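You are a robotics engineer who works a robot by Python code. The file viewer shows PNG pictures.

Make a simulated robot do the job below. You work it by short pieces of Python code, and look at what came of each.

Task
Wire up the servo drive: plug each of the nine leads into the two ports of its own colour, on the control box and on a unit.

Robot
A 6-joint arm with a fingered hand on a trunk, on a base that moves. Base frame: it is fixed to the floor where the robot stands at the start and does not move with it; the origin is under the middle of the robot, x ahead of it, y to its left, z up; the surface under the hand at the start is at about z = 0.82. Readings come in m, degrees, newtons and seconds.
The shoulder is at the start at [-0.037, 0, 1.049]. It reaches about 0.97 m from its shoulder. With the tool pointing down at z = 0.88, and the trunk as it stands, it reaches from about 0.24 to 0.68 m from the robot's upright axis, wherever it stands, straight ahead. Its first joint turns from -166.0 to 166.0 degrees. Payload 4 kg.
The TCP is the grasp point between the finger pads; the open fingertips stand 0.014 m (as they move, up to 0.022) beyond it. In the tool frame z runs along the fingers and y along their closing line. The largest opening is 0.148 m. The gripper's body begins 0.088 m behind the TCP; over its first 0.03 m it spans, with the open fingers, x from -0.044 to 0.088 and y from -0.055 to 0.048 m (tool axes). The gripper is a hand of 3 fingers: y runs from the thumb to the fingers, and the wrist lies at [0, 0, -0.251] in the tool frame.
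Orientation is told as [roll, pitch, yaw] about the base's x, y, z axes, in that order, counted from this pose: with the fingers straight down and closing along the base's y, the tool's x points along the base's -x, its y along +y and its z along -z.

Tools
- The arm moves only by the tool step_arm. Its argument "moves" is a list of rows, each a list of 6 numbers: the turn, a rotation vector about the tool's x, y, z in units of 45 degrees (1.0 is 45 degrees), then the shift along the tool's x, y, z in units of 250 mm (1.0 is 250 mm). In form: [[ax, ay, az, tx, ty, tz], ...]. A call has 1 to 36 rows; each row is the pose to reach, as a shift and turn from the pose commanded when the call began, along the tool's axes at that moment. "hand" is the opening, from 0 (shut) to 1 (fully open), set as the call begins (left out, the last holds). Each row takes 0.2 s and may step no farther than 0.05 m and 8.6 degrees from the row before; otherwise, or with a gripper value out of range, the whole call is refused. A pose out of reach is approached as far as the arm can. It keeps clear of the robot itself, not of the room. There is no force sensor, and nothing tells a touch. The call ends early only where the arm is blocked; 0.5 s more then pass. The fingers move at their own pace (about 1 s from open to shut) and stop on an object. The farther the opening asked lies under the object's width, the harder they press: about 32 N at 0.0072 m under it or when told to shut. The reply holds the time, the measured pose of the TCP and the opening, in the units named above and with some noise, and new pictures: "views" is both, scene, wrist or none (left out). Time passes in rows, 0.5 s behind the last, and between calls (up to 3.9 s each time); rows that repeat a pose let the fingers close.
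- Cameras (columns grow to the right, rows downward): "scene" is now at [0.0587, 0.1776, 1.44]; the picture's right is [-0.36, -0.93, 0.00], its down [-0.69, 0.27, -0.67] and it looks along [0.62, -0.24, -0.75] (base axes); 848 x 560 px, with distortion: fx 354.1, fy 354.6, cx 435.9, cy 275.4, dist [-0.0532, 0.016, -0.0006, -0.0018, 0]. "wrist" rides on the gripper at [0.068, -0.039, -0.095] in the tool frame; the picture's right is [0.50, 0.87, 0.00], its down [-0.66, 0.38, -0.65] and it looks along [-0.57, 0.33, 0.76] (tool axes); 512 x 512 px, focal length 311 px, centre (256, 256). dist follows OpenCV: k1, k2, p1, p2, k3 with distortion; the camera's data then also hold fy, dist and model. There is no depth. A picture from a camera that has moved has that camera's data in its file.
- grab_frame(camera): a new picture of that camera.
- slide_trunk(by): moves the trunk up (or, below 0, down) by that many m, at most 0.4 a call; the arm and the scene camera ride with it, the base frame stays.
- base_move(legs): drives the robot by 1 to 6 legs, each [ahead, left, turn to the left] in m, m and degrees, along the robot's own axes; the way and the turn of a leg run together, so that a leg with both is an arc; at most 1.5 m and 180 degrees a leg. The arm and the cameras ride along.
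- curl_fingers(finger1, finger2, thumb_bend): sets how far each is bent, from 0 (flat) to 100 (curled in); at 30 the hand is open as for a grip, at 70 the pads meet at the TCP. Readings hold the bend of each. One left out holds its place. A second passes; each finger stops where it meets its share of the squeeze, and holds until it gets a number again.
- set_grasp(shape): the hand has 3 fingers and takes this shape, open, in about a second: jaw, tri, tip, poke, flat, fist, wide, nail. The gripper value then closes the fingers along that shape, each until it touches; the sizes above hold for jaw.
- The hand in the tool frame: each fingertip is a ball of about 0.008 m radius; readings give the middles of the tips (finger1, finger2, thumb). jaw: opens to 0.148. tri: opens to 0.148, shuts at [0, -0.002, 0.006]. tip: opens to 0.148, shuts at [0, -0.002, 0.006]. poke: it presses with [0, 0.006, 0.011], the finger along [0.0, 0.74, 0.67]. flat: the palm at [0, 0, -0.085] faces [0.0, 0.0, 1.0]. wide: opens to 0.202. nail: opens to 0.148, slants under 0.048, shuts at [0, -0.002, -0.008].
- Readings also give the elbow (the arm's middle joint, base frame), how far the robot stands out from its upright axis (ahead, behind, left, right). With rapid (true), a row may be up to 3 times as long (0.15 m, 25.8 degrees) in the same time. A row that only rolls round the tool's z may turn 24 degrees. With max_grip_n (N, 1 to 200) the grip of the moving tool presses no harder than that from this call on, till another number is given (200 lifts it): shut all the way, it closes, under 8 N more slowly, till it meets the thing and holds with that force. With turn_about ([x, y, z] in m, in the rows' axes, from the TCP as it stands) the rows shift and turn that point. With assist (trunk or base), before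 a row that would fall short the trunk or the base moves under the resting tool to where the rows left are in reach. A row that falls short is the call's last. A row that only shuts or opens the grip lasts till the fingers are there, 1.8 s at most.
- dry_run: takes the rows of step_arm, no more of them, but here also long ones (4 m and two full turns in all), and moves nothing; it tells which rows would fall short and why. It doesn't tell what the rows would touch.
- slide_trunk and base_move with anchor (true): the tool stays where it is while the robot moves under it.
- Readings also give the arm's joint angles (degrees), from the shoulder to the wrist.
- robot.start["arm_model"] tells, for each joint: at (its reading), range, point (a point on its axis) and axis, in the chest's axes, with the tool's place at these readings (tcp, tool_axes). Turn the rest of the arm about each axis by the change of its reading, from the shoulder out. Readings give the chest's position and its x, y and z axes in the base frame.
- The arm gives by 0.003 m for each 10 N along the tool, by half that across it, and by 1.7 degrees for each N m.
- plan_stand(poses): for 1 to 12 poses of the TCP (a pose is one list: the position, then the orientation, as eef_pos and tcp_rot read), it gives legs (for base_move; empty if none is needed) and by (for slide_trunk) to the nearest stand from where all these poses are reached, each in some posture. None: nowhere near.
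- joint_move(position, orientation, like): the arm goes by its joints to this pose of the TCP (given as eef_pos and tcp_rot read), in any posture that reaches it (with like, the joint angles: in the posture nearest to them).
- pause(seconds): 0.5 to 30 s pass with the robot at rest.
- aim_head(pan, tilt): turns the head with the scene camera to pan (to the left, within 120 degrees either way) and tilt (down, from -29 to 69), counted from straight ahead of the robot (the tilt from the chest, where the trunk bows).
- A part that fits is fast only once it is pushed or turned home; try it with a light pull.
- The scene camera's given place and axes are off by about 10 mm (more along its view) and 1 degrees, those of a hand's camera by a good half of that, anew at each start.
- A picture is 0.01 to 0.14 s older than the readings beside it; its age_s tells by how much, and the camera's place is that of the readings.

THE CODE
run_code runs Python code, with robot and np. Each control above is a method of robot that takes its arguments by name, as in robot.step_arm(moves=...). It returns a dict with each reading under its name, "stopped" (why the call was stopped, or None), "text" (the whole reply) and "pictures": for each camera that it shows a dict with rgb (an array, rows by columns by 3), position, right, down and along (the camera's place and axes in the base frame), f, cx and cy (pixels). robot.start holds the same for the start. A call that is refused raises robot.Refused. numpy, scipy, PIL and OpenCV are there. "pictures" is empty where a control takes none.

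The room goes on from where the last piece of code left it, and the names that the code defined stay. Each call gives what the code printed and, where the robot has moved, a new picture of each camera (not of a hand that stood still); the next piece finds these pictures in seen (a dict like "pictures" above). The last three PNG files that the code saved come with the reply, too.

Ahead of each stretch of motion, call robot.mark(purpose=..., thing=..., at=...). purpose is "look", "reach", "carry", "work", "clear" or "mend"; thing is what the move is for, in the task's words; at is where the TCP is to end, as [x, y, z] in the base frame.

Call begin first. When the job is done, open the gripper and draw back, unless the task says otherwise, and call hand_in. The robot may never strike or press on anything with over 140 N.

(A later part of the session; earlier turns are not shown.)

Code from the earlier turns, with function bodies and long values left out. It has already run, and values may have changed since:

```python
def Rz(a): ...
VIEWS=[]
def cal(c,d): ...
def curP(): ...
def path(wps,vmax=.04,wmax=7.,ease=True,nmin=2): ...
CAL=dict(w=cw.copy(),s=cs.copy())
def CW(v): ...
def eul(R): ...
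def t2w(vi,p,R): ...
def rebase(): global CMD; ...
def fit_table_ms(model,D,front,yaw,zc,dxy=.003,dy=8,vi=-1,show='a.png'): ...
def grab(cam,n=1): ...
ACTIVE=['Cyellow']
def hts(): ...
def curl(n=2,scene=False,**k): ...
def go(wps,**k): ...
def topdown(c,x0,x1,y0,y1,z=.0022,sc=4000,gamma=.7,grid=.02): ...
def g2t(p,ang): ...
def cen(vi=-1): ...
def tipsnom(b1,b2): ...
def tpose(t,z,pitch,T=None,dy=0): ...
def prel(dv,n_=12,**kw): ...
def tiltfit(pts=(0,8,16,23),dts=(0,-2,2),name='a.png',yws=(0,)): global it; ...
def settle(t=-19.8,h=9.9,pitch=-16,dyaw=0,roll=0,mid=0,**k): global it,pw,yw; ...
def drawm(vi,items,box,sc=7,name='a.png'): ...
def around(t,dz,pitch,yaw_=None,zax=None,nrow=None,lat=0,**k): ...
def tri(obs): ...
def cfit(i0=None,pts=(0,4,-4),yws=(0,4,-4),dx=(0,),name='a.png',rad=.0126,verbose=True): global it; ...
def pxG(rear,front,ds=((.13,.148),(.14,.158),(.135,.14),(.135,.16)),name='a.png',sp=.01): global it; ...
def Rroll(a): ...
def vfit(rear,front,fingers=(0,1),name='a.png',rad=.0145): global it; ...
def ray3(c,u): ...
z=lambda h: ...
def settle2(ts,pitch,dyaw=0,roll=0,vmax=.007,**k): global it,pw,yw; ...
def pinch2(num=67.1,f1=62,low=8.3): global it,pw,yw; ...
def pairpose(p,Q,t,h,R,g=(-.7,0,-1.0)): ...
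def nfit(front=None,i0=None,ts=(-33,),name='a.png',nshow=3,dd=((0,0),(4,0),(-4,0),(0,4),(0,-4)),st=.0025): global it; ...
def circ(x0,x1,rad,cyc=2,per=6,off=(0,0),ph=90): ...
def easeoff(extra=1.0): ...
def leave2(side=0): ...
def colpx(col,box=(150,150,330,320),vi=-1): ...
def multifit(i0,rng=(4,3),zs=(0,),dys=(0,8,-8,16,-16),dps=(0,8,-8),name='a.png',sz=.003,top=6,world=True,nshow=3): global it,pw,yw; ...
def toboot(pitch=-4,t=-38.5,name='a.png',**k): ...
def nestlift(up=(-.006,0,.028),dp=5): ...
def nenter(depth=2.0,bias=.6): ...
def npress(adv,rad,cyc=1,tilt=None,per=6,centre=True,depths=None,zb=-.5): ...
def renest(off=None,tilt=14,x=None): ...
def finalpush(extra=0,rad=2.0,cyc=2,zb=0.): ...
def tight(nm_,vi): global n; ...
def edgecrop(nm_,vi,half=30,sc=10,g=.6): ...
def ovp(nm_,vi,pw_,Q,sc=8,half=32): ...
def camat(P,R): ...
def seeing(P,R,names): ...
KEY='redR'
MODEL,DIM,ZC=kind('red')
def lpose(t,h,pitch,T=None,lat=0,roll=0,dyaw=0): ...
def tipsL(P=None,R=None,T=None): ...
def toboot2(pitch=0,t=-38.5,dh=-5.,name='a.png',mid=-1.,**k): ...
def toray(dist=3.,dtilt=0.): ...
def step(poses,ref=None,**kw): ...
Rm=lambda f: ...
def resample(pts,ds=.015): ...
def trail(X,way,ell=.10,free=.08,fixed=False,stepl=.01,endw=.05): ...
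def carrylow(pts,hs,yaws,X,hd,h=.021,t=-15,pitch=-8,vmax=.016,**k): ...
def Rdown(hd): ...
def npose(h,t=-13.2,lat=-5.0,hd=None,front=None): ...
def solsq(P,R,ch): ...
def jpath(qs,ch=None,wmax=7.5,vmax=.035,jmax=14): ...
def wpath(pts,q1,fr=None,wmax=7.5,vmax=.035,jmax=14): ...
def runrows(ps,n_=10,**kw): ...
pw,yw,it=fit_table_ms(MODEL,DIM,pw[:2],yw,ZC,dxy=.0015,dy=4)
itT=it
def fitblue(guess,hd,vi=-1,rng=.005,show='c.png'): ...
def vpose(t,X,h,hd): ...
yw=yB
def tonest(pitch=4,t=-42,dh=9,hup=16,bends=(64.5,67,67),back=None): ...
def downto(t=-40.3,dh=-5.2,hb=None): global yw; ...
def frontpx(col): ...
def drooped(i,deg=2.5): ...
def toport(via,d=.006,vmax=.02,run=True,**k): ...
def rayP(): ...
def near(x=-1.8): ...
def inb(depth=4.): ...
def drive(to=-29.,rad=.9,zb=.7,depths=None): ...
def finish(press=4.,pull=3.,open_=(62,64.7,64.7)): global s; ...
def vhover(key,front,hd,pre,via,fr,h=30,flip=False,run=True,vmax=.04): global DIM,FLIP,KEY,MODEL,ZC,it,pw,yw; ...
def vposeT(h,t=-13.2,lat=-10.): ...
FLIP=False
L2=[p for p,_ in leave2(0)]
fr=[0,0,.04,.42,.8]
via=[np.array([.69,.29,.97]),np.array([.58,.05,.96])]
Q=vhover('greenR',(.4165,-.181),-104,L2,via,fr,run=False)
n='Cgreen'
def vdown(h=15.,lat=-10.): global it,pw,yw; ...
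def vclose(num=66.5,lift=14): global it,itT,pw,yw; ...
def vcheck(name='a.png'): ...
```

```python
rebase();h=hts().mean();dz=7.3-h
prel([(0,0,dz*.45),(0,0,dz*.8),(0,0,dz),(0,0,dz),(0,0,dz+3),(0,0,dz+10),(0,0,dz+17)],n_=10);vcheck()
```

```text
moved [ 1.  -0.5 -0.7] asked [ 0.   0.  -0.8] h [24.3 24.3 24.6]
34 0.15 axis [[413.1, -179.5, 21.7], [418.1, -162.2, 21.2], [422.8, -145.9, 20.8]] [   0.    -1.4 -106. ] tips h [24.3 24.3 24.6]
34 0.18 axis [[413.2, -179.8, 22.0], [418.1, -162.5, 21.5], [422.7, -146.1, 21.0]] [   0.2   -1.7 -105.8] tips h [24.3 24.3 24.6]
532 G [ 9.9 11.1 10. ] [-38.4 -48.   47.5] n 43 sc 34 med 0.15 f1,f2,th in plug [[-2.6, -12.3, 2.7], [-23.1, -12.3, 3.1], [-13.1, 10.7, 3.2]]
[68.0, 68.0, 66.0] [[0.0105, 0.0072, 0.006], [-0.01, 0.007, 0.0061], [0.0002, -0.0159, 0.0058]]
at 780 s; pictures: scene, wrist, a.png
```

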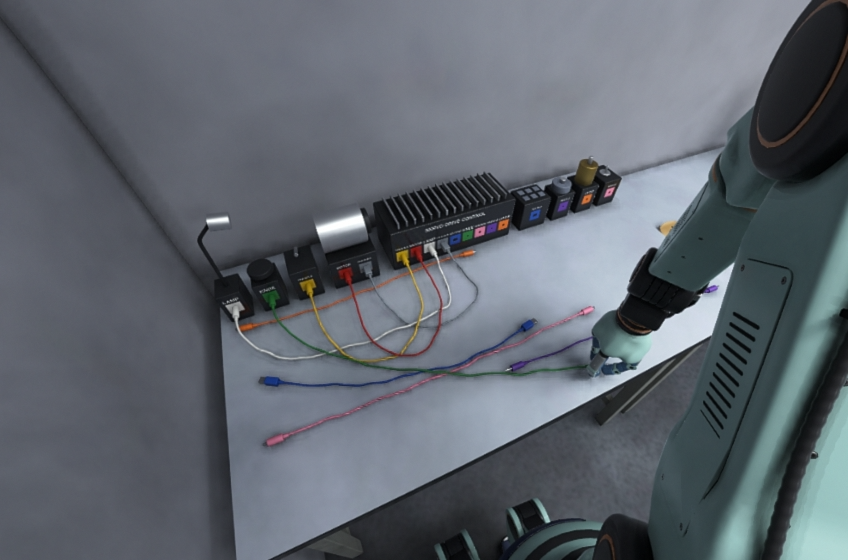

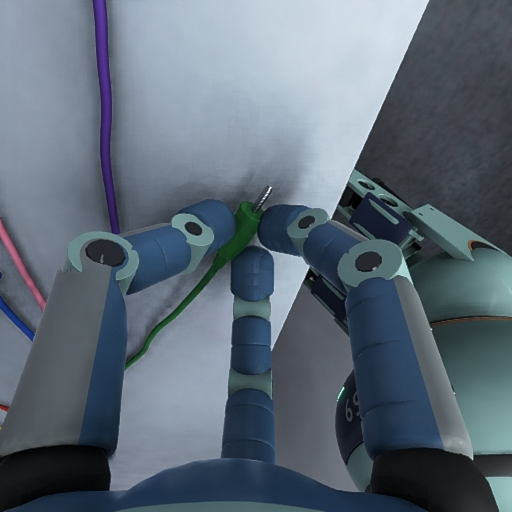

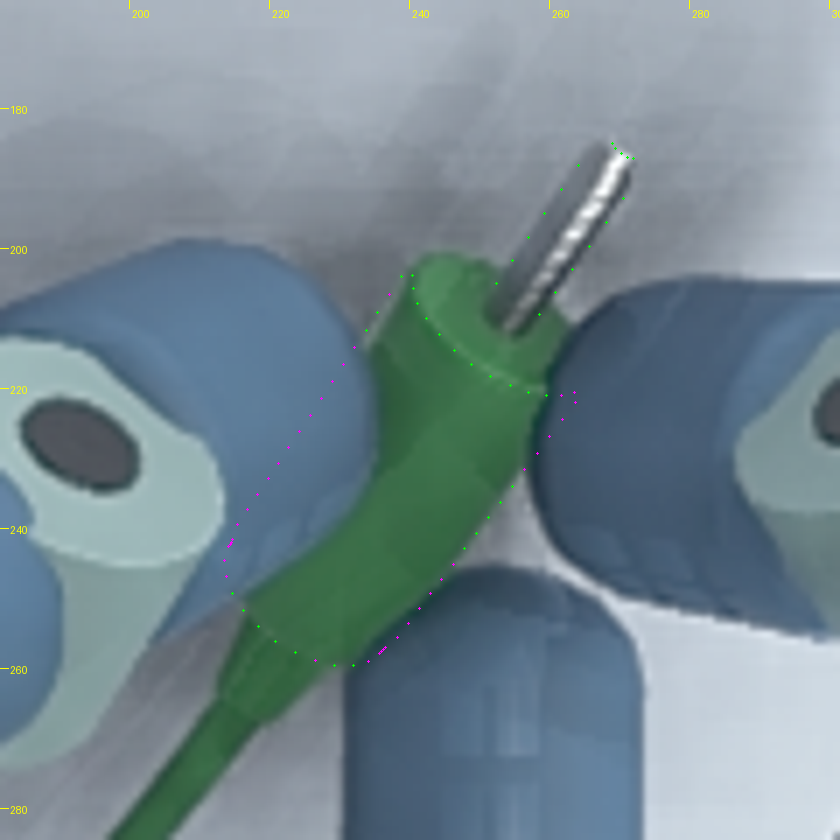

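```python
itT=it
Xg=resample([(.418,-.162),(.44,-.09),(.462,-.02),(.495,.06),(.54,.16),(.60,.27),(.67,.35),(.73,.395),(.77,.405)])
o=trail(Xg,[(.46,-.15),(.51,-.125),(.556,-.092)],.09,free=.12,fixed=True);hs=[round(a) for a,_ in o];print(hs)
pB=np.array([.560,-.107,.8265]);yB=-77.;X=pB-Rz(yB)[:,0]*.0145
def vcarry(pts,X,hd,h=25,vmax=.018):
    """pts: (x,y,h mm,heading) of the plug's middle"""
    rebase();W=[vpose(-14,(x,y),hh,a+180*FLIP) for x,y,hh,a in pts]+[vpose(-14,X,h,hd+180*FLIP)]
    robot.mark(purpose='carry',thing=KEY[:-1]+' lead plug',at=[float(x) for x in W[-1][0]])
    go(W,vmax=vmax,wmax=5,n=10,scene=False,usecmd=False);vcheck()
vcarry([(.425,-.16,48,-104),(.465,-.145,62,hs[0]),(.515,-.12,55,hs[1]),(.55,-.096,34,hs[2])],X,hs[2])
pB,yB,iB=fitblue(pB[:2],yB,rng=.007)
```

```text
[-59, -32, -12]
clearance mm: {}
23 rows; q min [ 23.  17. 114.   7.  22.  72.] max [ 42.  27. 131.  16.  33. 140.] err 0.0
locate 533 {} [0. 0. 0.] [0. 0. 0.] None
miss mm [-0.4 -0.1  0.9] deg [0.2 0.3 0.1] lag [-0.4 -0.1  0.9] bend [68.0, 68.0, 66.0] tips [[9.7, -1.0, 14.6], [0.1, -11.1, -0.4], [-1.6, 13.9, -2.5]]
33 0.25 axis [[570.4, -95.7, 26.5], [552.7, -92.4, 25.7], [536.0, -89.2, 25.0]] [ -0.1  -2.5 -10.7] tips h [28.8 28.8 29.1]
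33 0.25 axis [[570.4, -95.7, 26.5], [552.7, -92.4, 25.7], [536.0, -89.2, 25.0]] [ -0.2  -2.6 -10.7] tips h [28.8 28.8 29.1]
533 G [ 9.7 11.5 10.2] [-40.8 -48.   50.7] n 44 sc 33 med 0.25 f1,f2,th in plug [[-3.2, -12.6, 2.4], [-23.7, -12.0, 3.4], [-13.0, 10.8, 3.2]]
[68.0, 68.0, 66.0] [[0.0105, 0.0072, 0.006], [-0.01, 0.007, 0.0061], [0.0002, -0.0159, 0.0058]]
found [ 0.565  -0.1022  0.8266] -68.2 off guess [5.  4.8] 8.8 scores [30, 21, 28, 32, 30] med 0.32
at 785 s; pictures: scene, wrist, a.png, c.png
```

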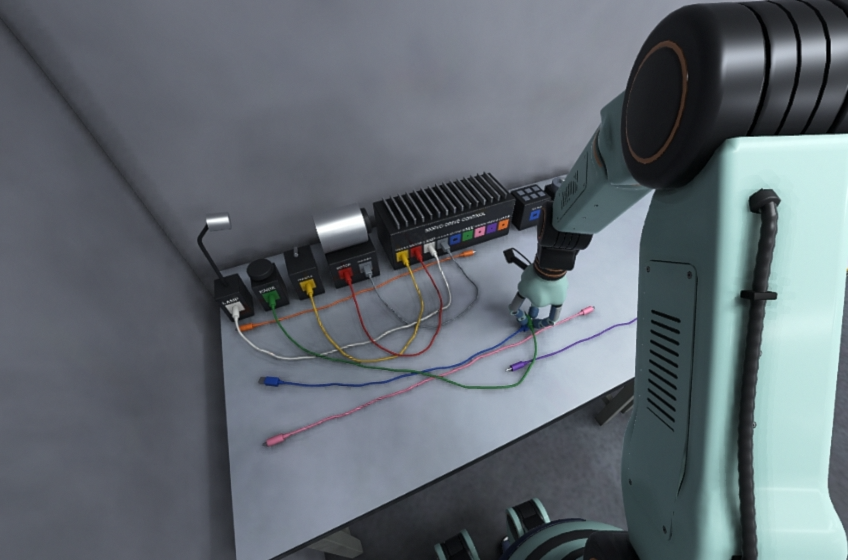

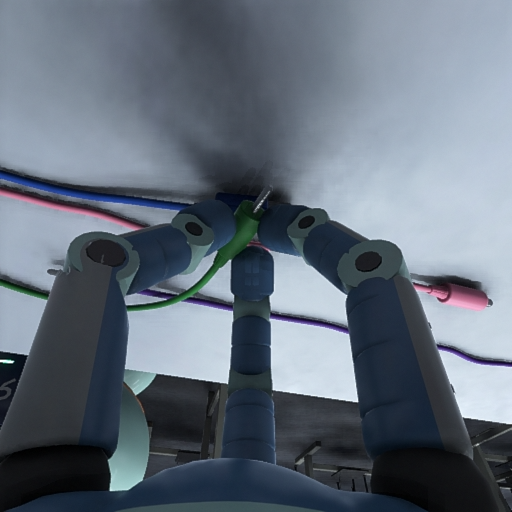

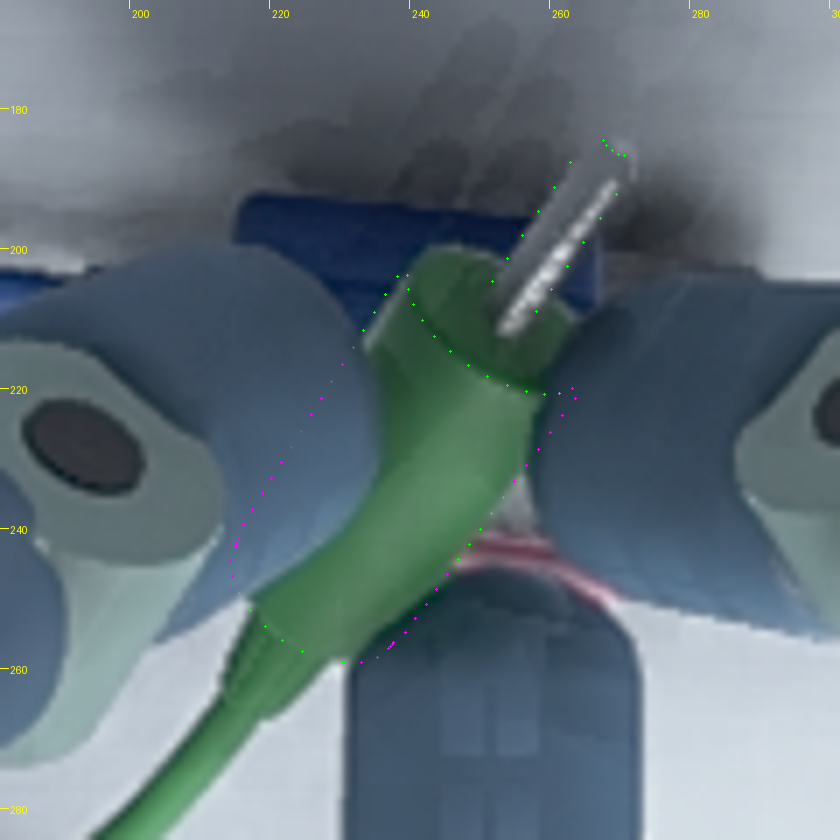

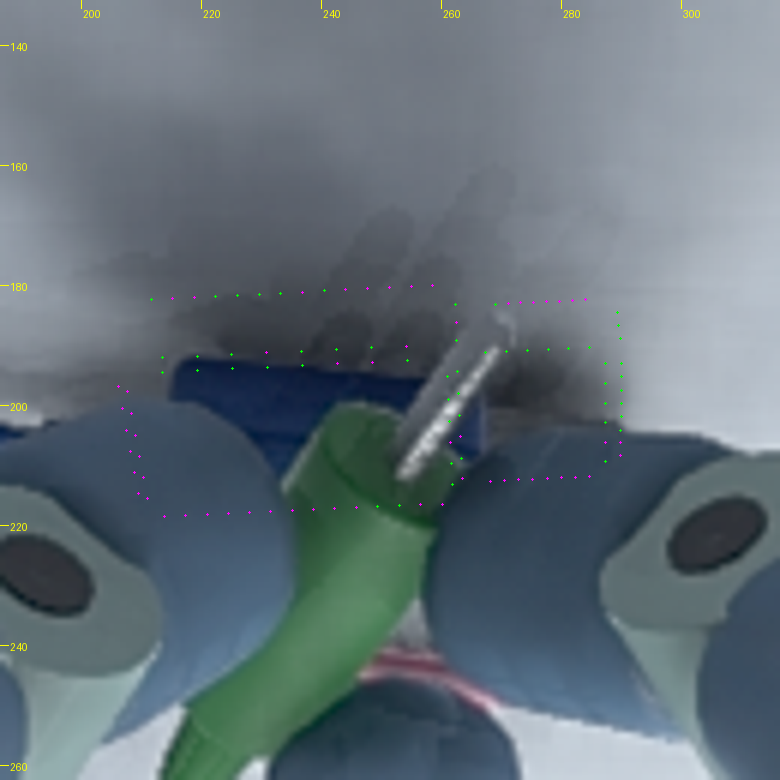

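```python
cs=cal(grab('scene',12),CAL['s']);topdown(cs,.40,.76,-.14,.30,z=.003,sc=2600).save('a.png')
Xg=o[-1][1];print(Xg[::4].round(3).tolist())
o2=trail(Xg,[(.60,-.05),(.648,-.003)],.09,free=.10,fixed=True);print([round(a) for a,_ in o2],o2[-1][1][::4].round(3).tolist())
```

```text
[[0.556, -0.092], [0.498, -0.076], [0.454, -0.036], [0.452, 0.023], [0.482, 0.075], [0.518, 0.123], [0.548, 0.176], [0.575, 0.229], [0.607, 0.28], [0.645, 0.328], [0.688, 0.369], [0.741, 0.398]]
[5, 17] [[0.648, -0.003], [0.59, -0.018], [0.53, -0.017], [0.483, 0.019], [0.477, 0.078], [0.506, 0.13], [0.543, 0.178], [0.576, 0.229], [0.607, 0.28], [0.644, 0.328], [0.688, 0.369], [0.741, 0.398]]
at 785 s; pictures: a.png
```

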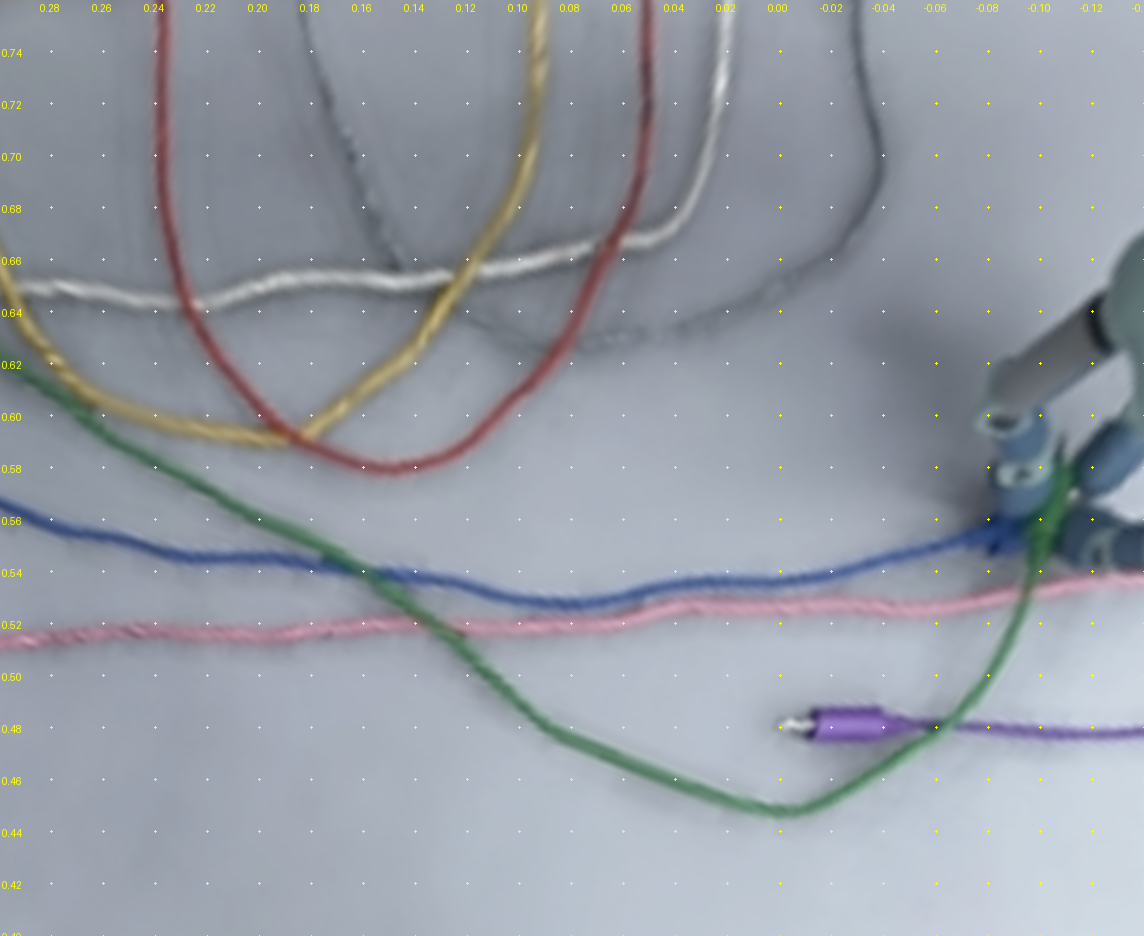

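```python
vcarry([(.562,-.088,55,-8),(.59,-.06,80,3),(.63,-.018,55,13)],(.655,.001),15,h=19)
topdown(CW(VIEWS[-1]),.60,.70,-.06,.06,z=.0022,sc=7000,grid=.01).save('b.png')
```

```text
clearance mm: {}
13 rows; q min [ 9. 22. 99.  2. 32. 63.] max [ 23.  34. 114.   7.  41.  72.] err 0.0
locate 534 {} [0. 0. 0.] [0. 0. 0.] None
miss mm [ 1.2  2.3 -1.9] deg [-0. -0.  0.] lag [ 1.2  2.3 -1.9] bend [68.0, 68.0, 66.0] tips [[9.7, -1.0, 14.6], [0.1, -11.1, -0.4], [-1.6, 13.9, -2.5]]
36 0.17 axis [[670.1, 7.4, 18.2], [652.8, 2.5, 17.1], [636.5, -2.1, 16.1]] [-0.3 -3.3 15.8] tips h [20.1 20.  20.3]
36 0.17 axis [[670.1, 7.3, 18.1], [652.8, 2.5, 17.1], [636.4, -2.1, 16.1]] [-0.3 -3.3 15.7] tips h [20.1 20.  20.3]
534 G [ 9.5 11.7 10.7] [-40.8 -48.7  50.6] n 43 sc 36 med 0.17 f1,f2,th in plug [[-3.4, -12.7, 2.1], [-23.9, -12.2, 3.1], [-13.4, 10.6, 2.9]]
[68.0, 68.0, 66.0] [[0.0105, 0.0072, 0.006], [-0.01, 0.007, 0.0061], [0.0002, -0.0159, 0.0058]]
at 788 s; pictures: scene, wrist, a.png, b.png
```

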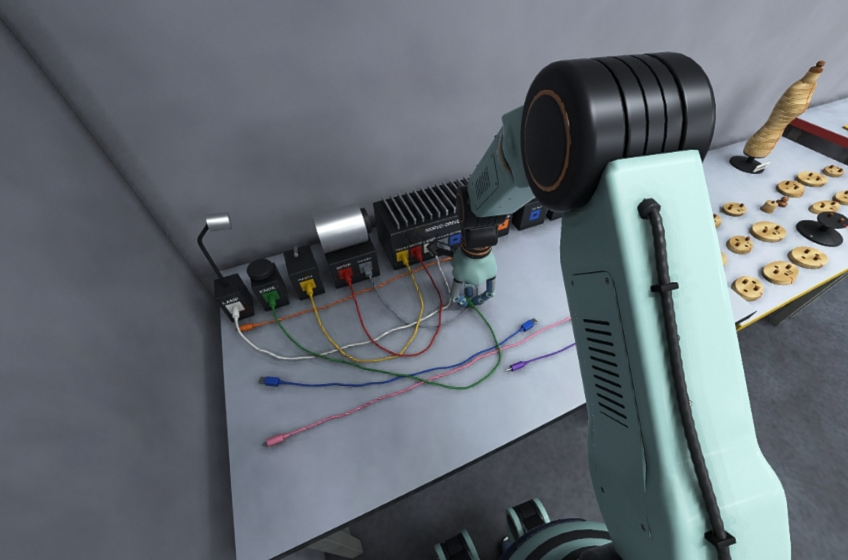

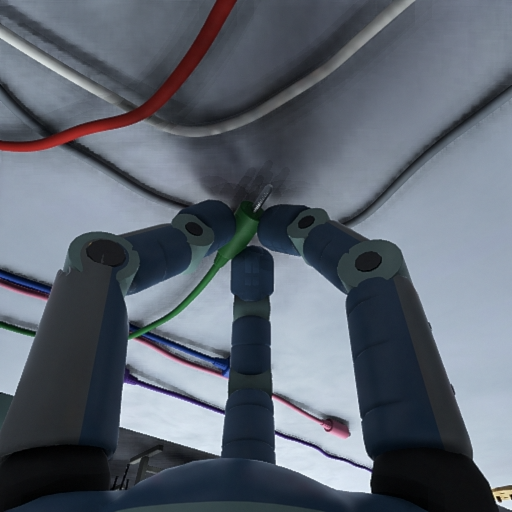

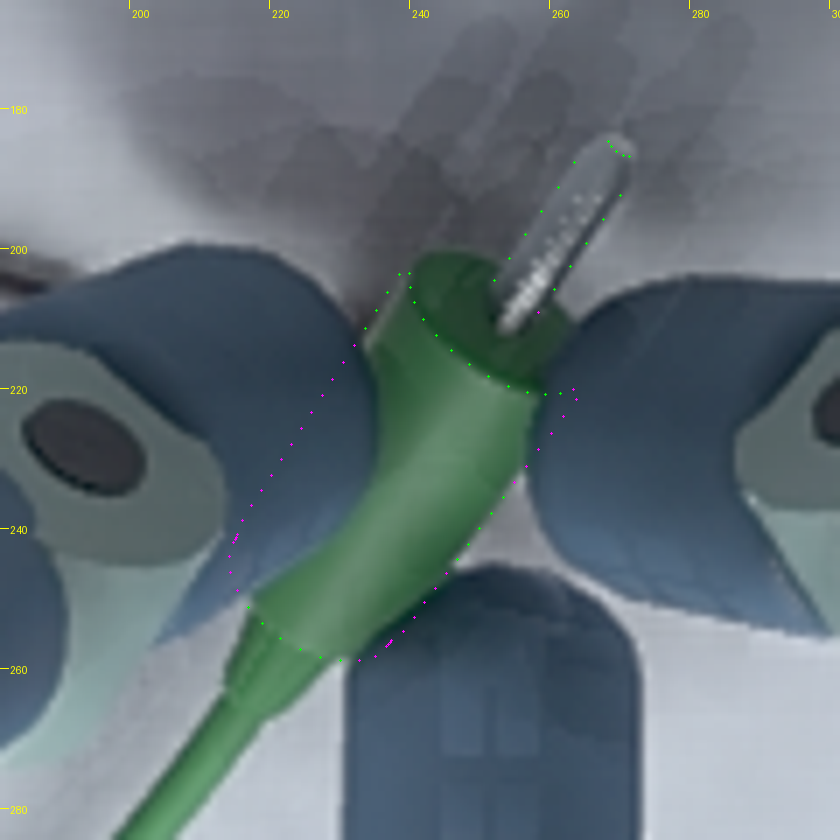

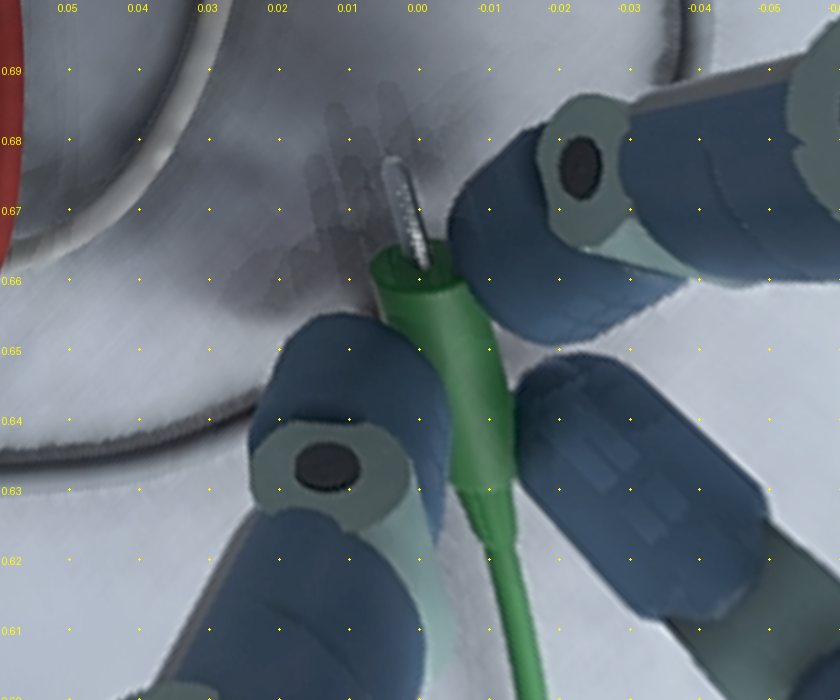

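```python
def vrelease(d=(0,0,-5)):
    global yw
    yw=eul(t2w(it['vi'],it['p'],it['R'])[1])[2];rebase();d=np.array(d,float);prel([tuple(d*[.8,.8,.35]),tuple(d*[1,1,.8]),tuple(d)],n_=1,max_grip_n=40)
    curl(finger1=66,finger2=66,thumb_bend=61.5,n=10)
    multifit(dict(it,vi=len(VIEWS)-1),rng=(3,3),zs=(0,-2),world=False,dys=(0,6,-6,12,-12),dps=(0,7,14,-7))
vrelease((1.8,0,-5.6))
topdown(CW(VIEWS[-1]),.60,.70,-.06,.06,z=.0022,sc=7000,grid=.01).save('b.png')
```

```text
moved [ 0.9  0.2 -5.4] asked [ 1.8  0.  -5.6] h [14.7 14.6 15. ]
locate 536 {} [0. 0. 0.] [0. 0. 0.] None
bend [66.0, 66.0, 60.0] tips [[11.6, -0.1, 17.9], [-1.1, -12.8, -1.9], [-4.9, 23.3, -6.9]] lag [-1.2  0.1  0.1]
60 0.22 axis [[669.9, 12.7, 10.4], [653.0, 6.6, 11.0], [637.0, 0.8, 11.7]] [-0.5  2.2 19.8] tips h [14.8 14.6 15.2]
59 0.22 axis [[669.8, 12.6, 10.2], [652.9, 6.5, 10.9], [636.9, 0.8, 11.6]] [-0.6  2.3 19.7] tips h [14.8 14.6 15.2]
59 0.2 axis [[667.4, 10.6, 5.9], [650.4, 4.7, 7.6], [634.4, -0.7, 9.2]] [ 0.3  5.5 18.9] tips h [14.8 14.6 15.2]
536 G [10.3 16.1  7.7] [-40.5 -41.9  49.9] n 79 sc 60 med 0.22 f1,f2,th in plug [[-1.8, -18.6, 4.2], [-28.4, -15.6, 3.1], [-13.0, 17.6, 4.5]]
at 790 s; pictures: scene, wrist, a.png, b.png
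```

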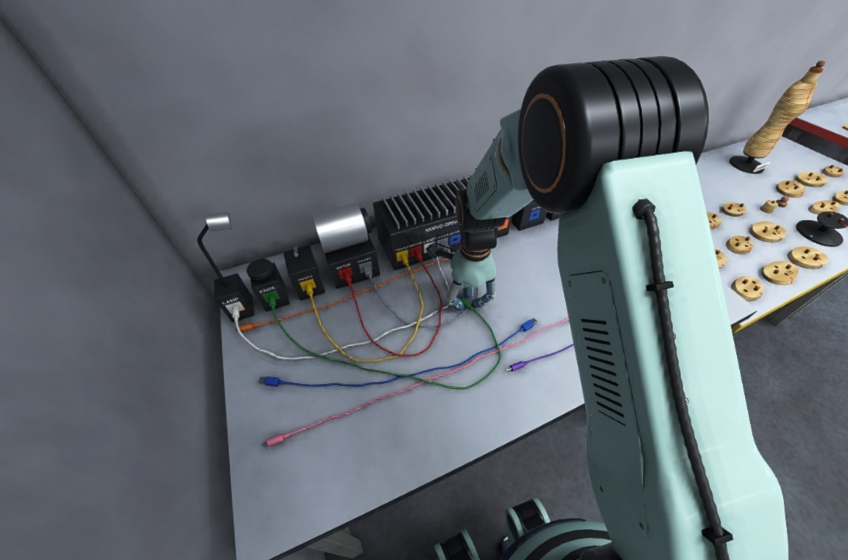

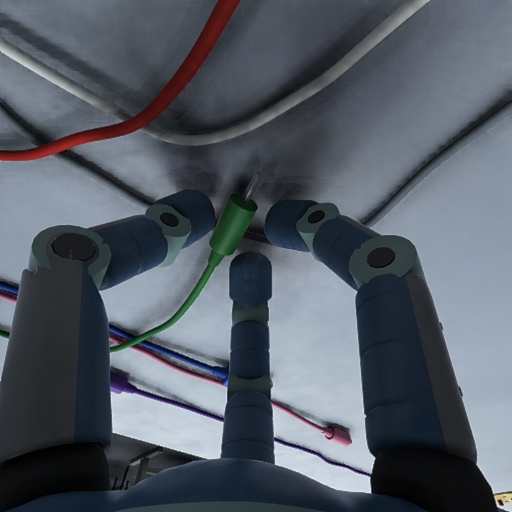

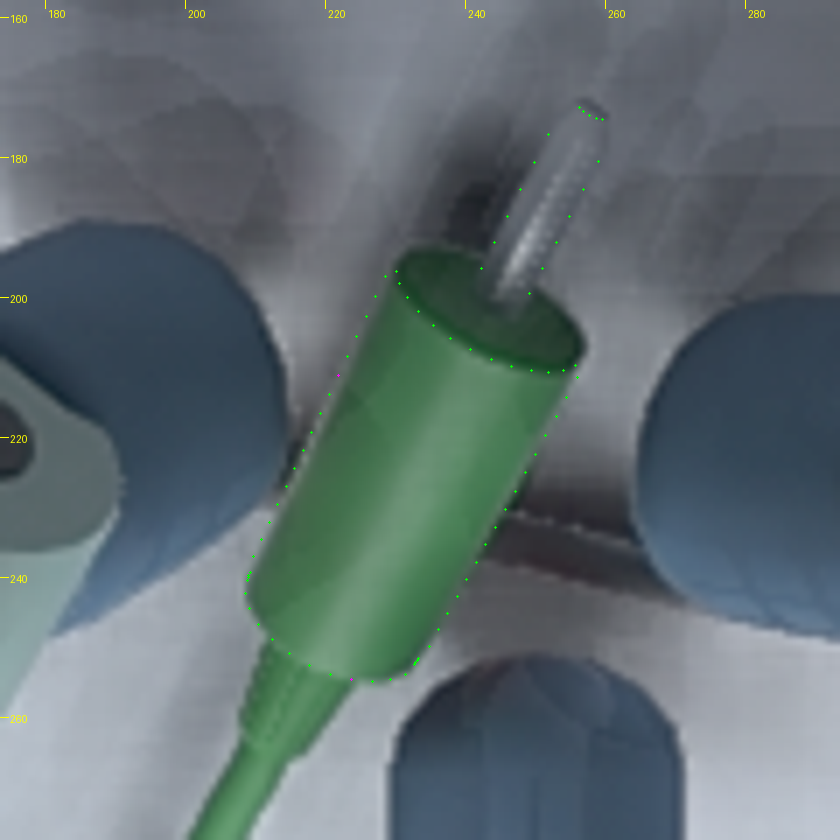

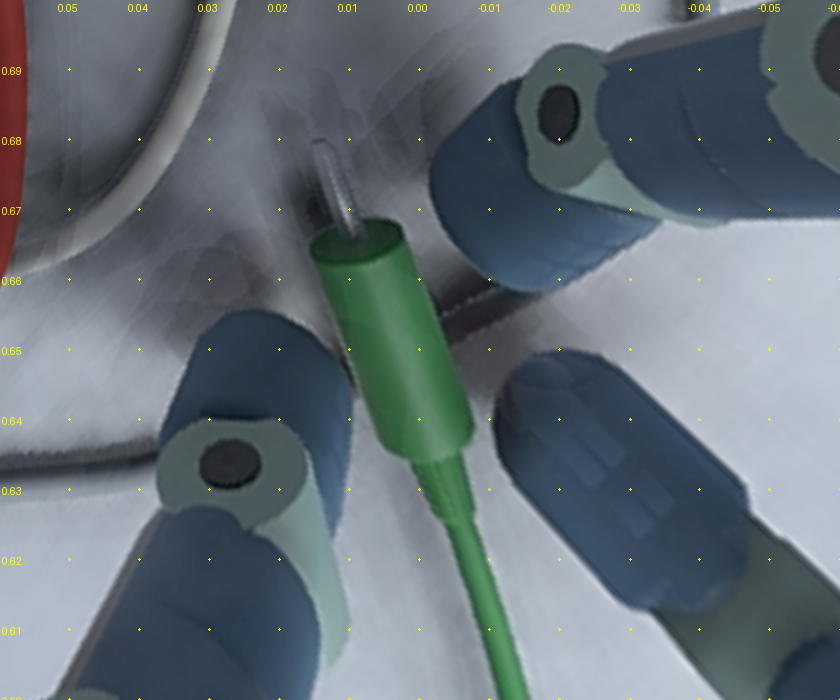

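```python
tonest(pitch=-1,t=-42,dh=11)
```

```text
12 rows; q min [  7.  23. 100. -48. -58.  64.] max [ 26.  37. 136.   2.  37.  64.]
clearance mm: {'table': (9.6, 'thtip', 11)}
miss [-0.4 -0.2  1.7] [-0.1 -0.1 -0. ] [26.1, 36.6, 0.0, 134.6, -47.9, -58.4, 63.7] fingers [66.0, 66.0, 61.0] 0.0209 [[12.8, 7.7, 5.8], [-12.5, 7.6, 5.8999999999999995], [0.2, -24.9, 6.3]]
locate 538 {} [0. 0. 0.] [0. 0. 0.] None
bend [64.0, 67.0, 67.0] tips [[12.8, 1.2, 19.0], [-0.6, -12.5, -1.8], [-1.0, 12.2, -1.5]] lag [-0.4 -0.1  1.5]
55 0.08 axis [[667.6, 11.5, 8.7], [650.5, 6.0, 10.7], [634.5, 0.8, 12.5]] [-0.6  6.2 18. ] tips h [44.8 24.1 24.5]
55 0.09 axis [[667.8, 11.5, 8.5], [650.8, 5.9, 10.5], [634.7, 0.7, 12.3]] [-0.7  6.2 18. ] tips h [44.8 24.1 24.5]
55 0.09 axis [[667.7, 11.5, 8.6], [650.7, 6.0, 10.5], [634.7, 0.7, 12.4]] [-0.4  6.2 18. ] tips h [44.8 24.1 24.5]
538 G [ 39.3  -0.2 -16.5] [-0.4  5.2 -1.7] n 63 sc 55 med 0.08 f1,f2,th in plug [[-29.6, 0.4, 33.0], [-40.6, -13.5, 11.0], [-41.8, 11.1, 11.4]]
at 793 s; pictures: scene, wrist, a.png
```

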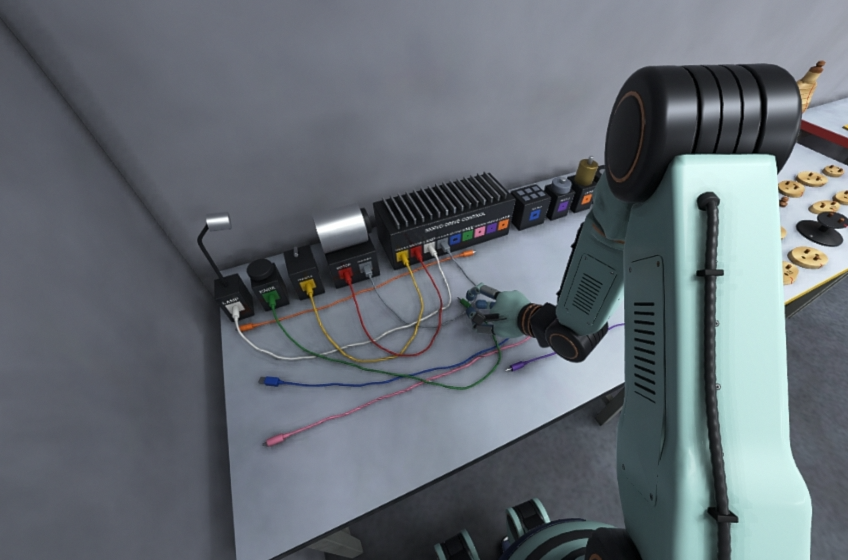

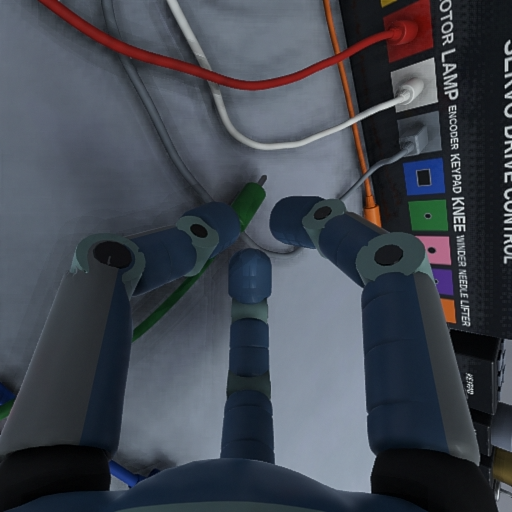

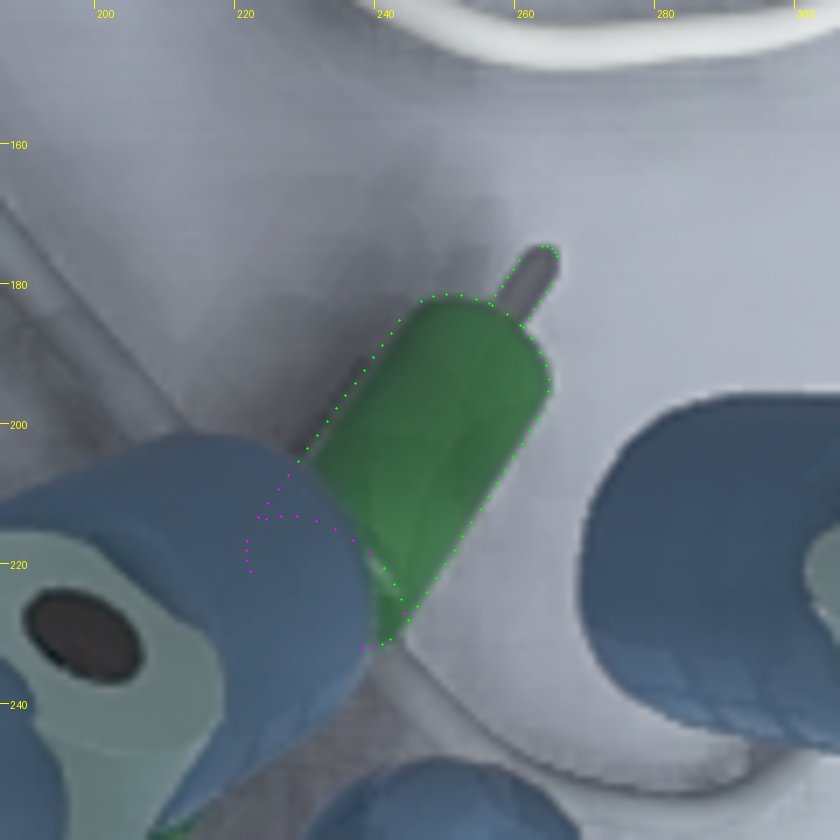

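```python
downto(t=-40.5,dh=-3.5,hb=10.)
```

```text
moved [  1.5   2.2 -16.8] asked [ -0.7   0.9 -14.9] h [28.   7.3  7.6]
50 0.16 axis [[668.1, 13.3, 7.6], [651.3, 7.3, 9.8], [635.4, 1.6, 11.9]] [-0.6  7.  19.7] tips h [28.   7.3  7.6]
50 0.15 axis [[667.8, 13.4, 7.8], [651.0, 7.4, 10.1], [635.1, 1.7, 12.2]] [-0.4  7.2 19.6] tips h [28.   7.3  7.6]
539 G [38.6 -0.9 -0.9] [-0.5  6.1 -0.1] n 58 sc 50 med 0.16 f1,f2,th in plug [[-27.7, 1.9, 17.1], [-38.8, -11.6, -5.1], [-39.3, 13.1, -4.7]]
at 794 s; pictures: scene, wrist, a.png
```

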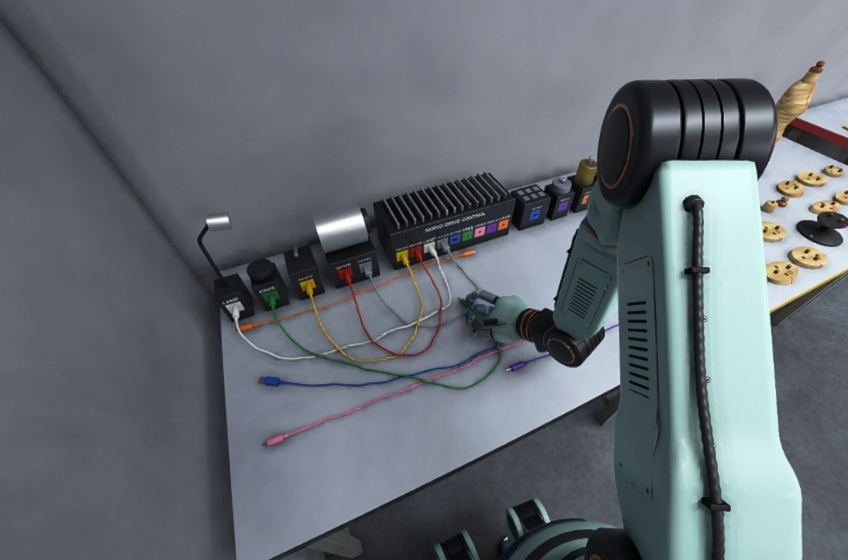

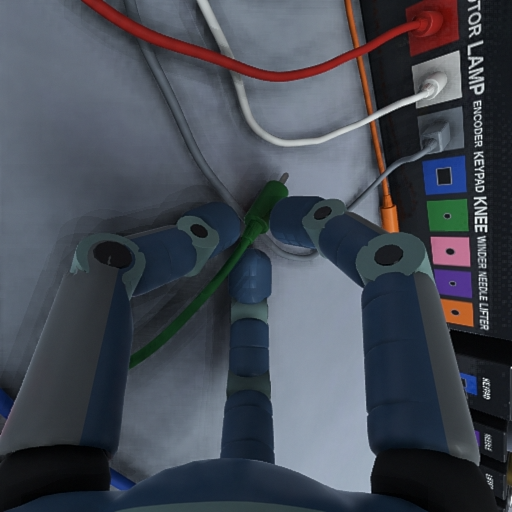

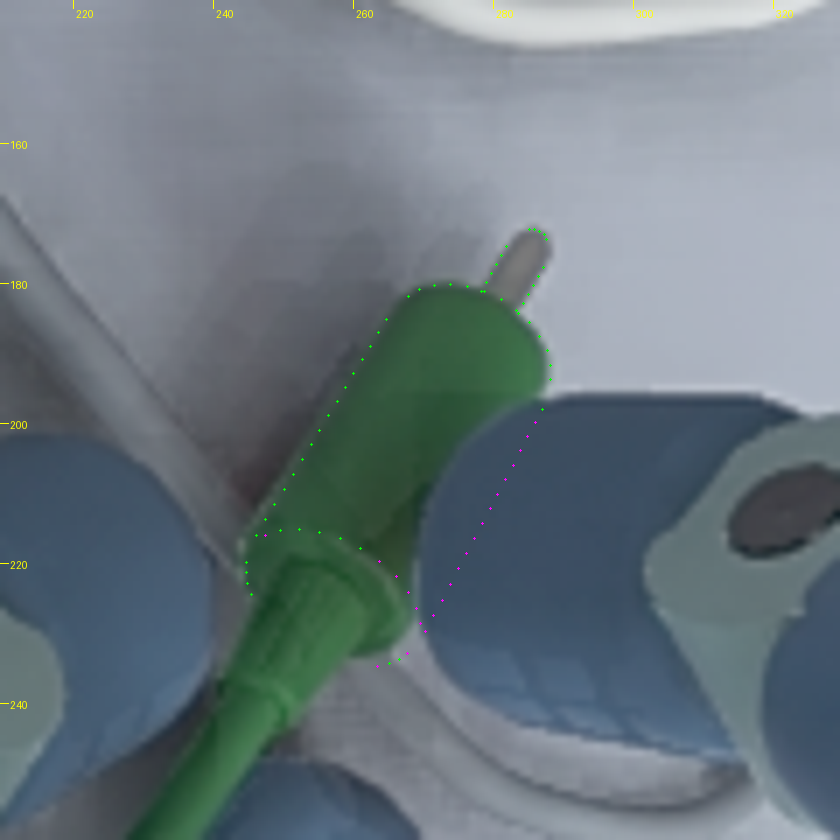

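```python
rebase();prel([(-.5,-.2,.6),(-1.,-.4,1.0)],n_=1)
nestlift(up=(-.002,0,.028),dp=8)
fp=frontpx('green');print(fp);nfit(fp,ts=(-33,-35,-37,-39),name='c.png')
```

```text
moved [-2.2 -2.1  1.4] asked [-1.  -0.4  1. ] h [29.3  8.7  9. ]
locate 541 {} [0. 0. 0.] [0. 0. 0.] None
bend [70.0, 68.0, 70.0] tips [[7.3, -0.4, 11.0], [0.1, -8.6, -0.5], [1.5, 8.9, -0.5]] lag [-0.8 -2.   0.3]
clearance mm: {'table': (4.3, 'f2tip', 0)}
5 rows; q min [ 26.  38. 134. -49. -69.  60.] max [ 29.  40. 136. -47. -59.  63.] err 0.0
locate 542 {} [0. 0. 0.] [0. 0. 0.] None
miss mm [-0.3 -1.2 -0. ] deg [-0.1 -0.   0. ] lag [-0.3 -1.2 -0. ] bend [70.0, 68.0, 70.0] tips [[7.3, -0.4, 11.0], [0.1, -8.6, -0.5], [1.5, 8.9, -0.5]]
(np.float64(272.88842975206614), np.float64(190.0))
542 G [40.2 -0.9 -3.8] [ 0.1 10.2 -1.5] n 57 sc 50 med 0.13 f1,f2,th in plug [[-35.0, -0.4, 8.8], [-39.8, -8.8, -3.8], [-38.9, 8.8, -3.6]]
542 G [40.3 -1.  -3.9] [ 0.4 10.2 -1.5] n 57 sc 50 med 0.12 f1,f2,th in plug [[-35.1, -0.3, 8.9], [-39.9, -8.7, -3.6], [-39.0, 8.8, -3.6]]
542 G [40.1 -0.8 -3.8] [-0.3 10.2 -1.5] n 57 sc 49 med 0.13 f1,f2,th in plug [[-34.9, -0.5, 8.7], [-39.7, -8.8, -3.9], [-38.8, 8.7, -3.6]]
tip vs Cgreen (in, left, up) mm [-143.55   93.06   -6.32] angles [ 0.1  3.2 15.5]
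at 798 s; pictures: scene, wrist, b.png, a.png, c.png
```

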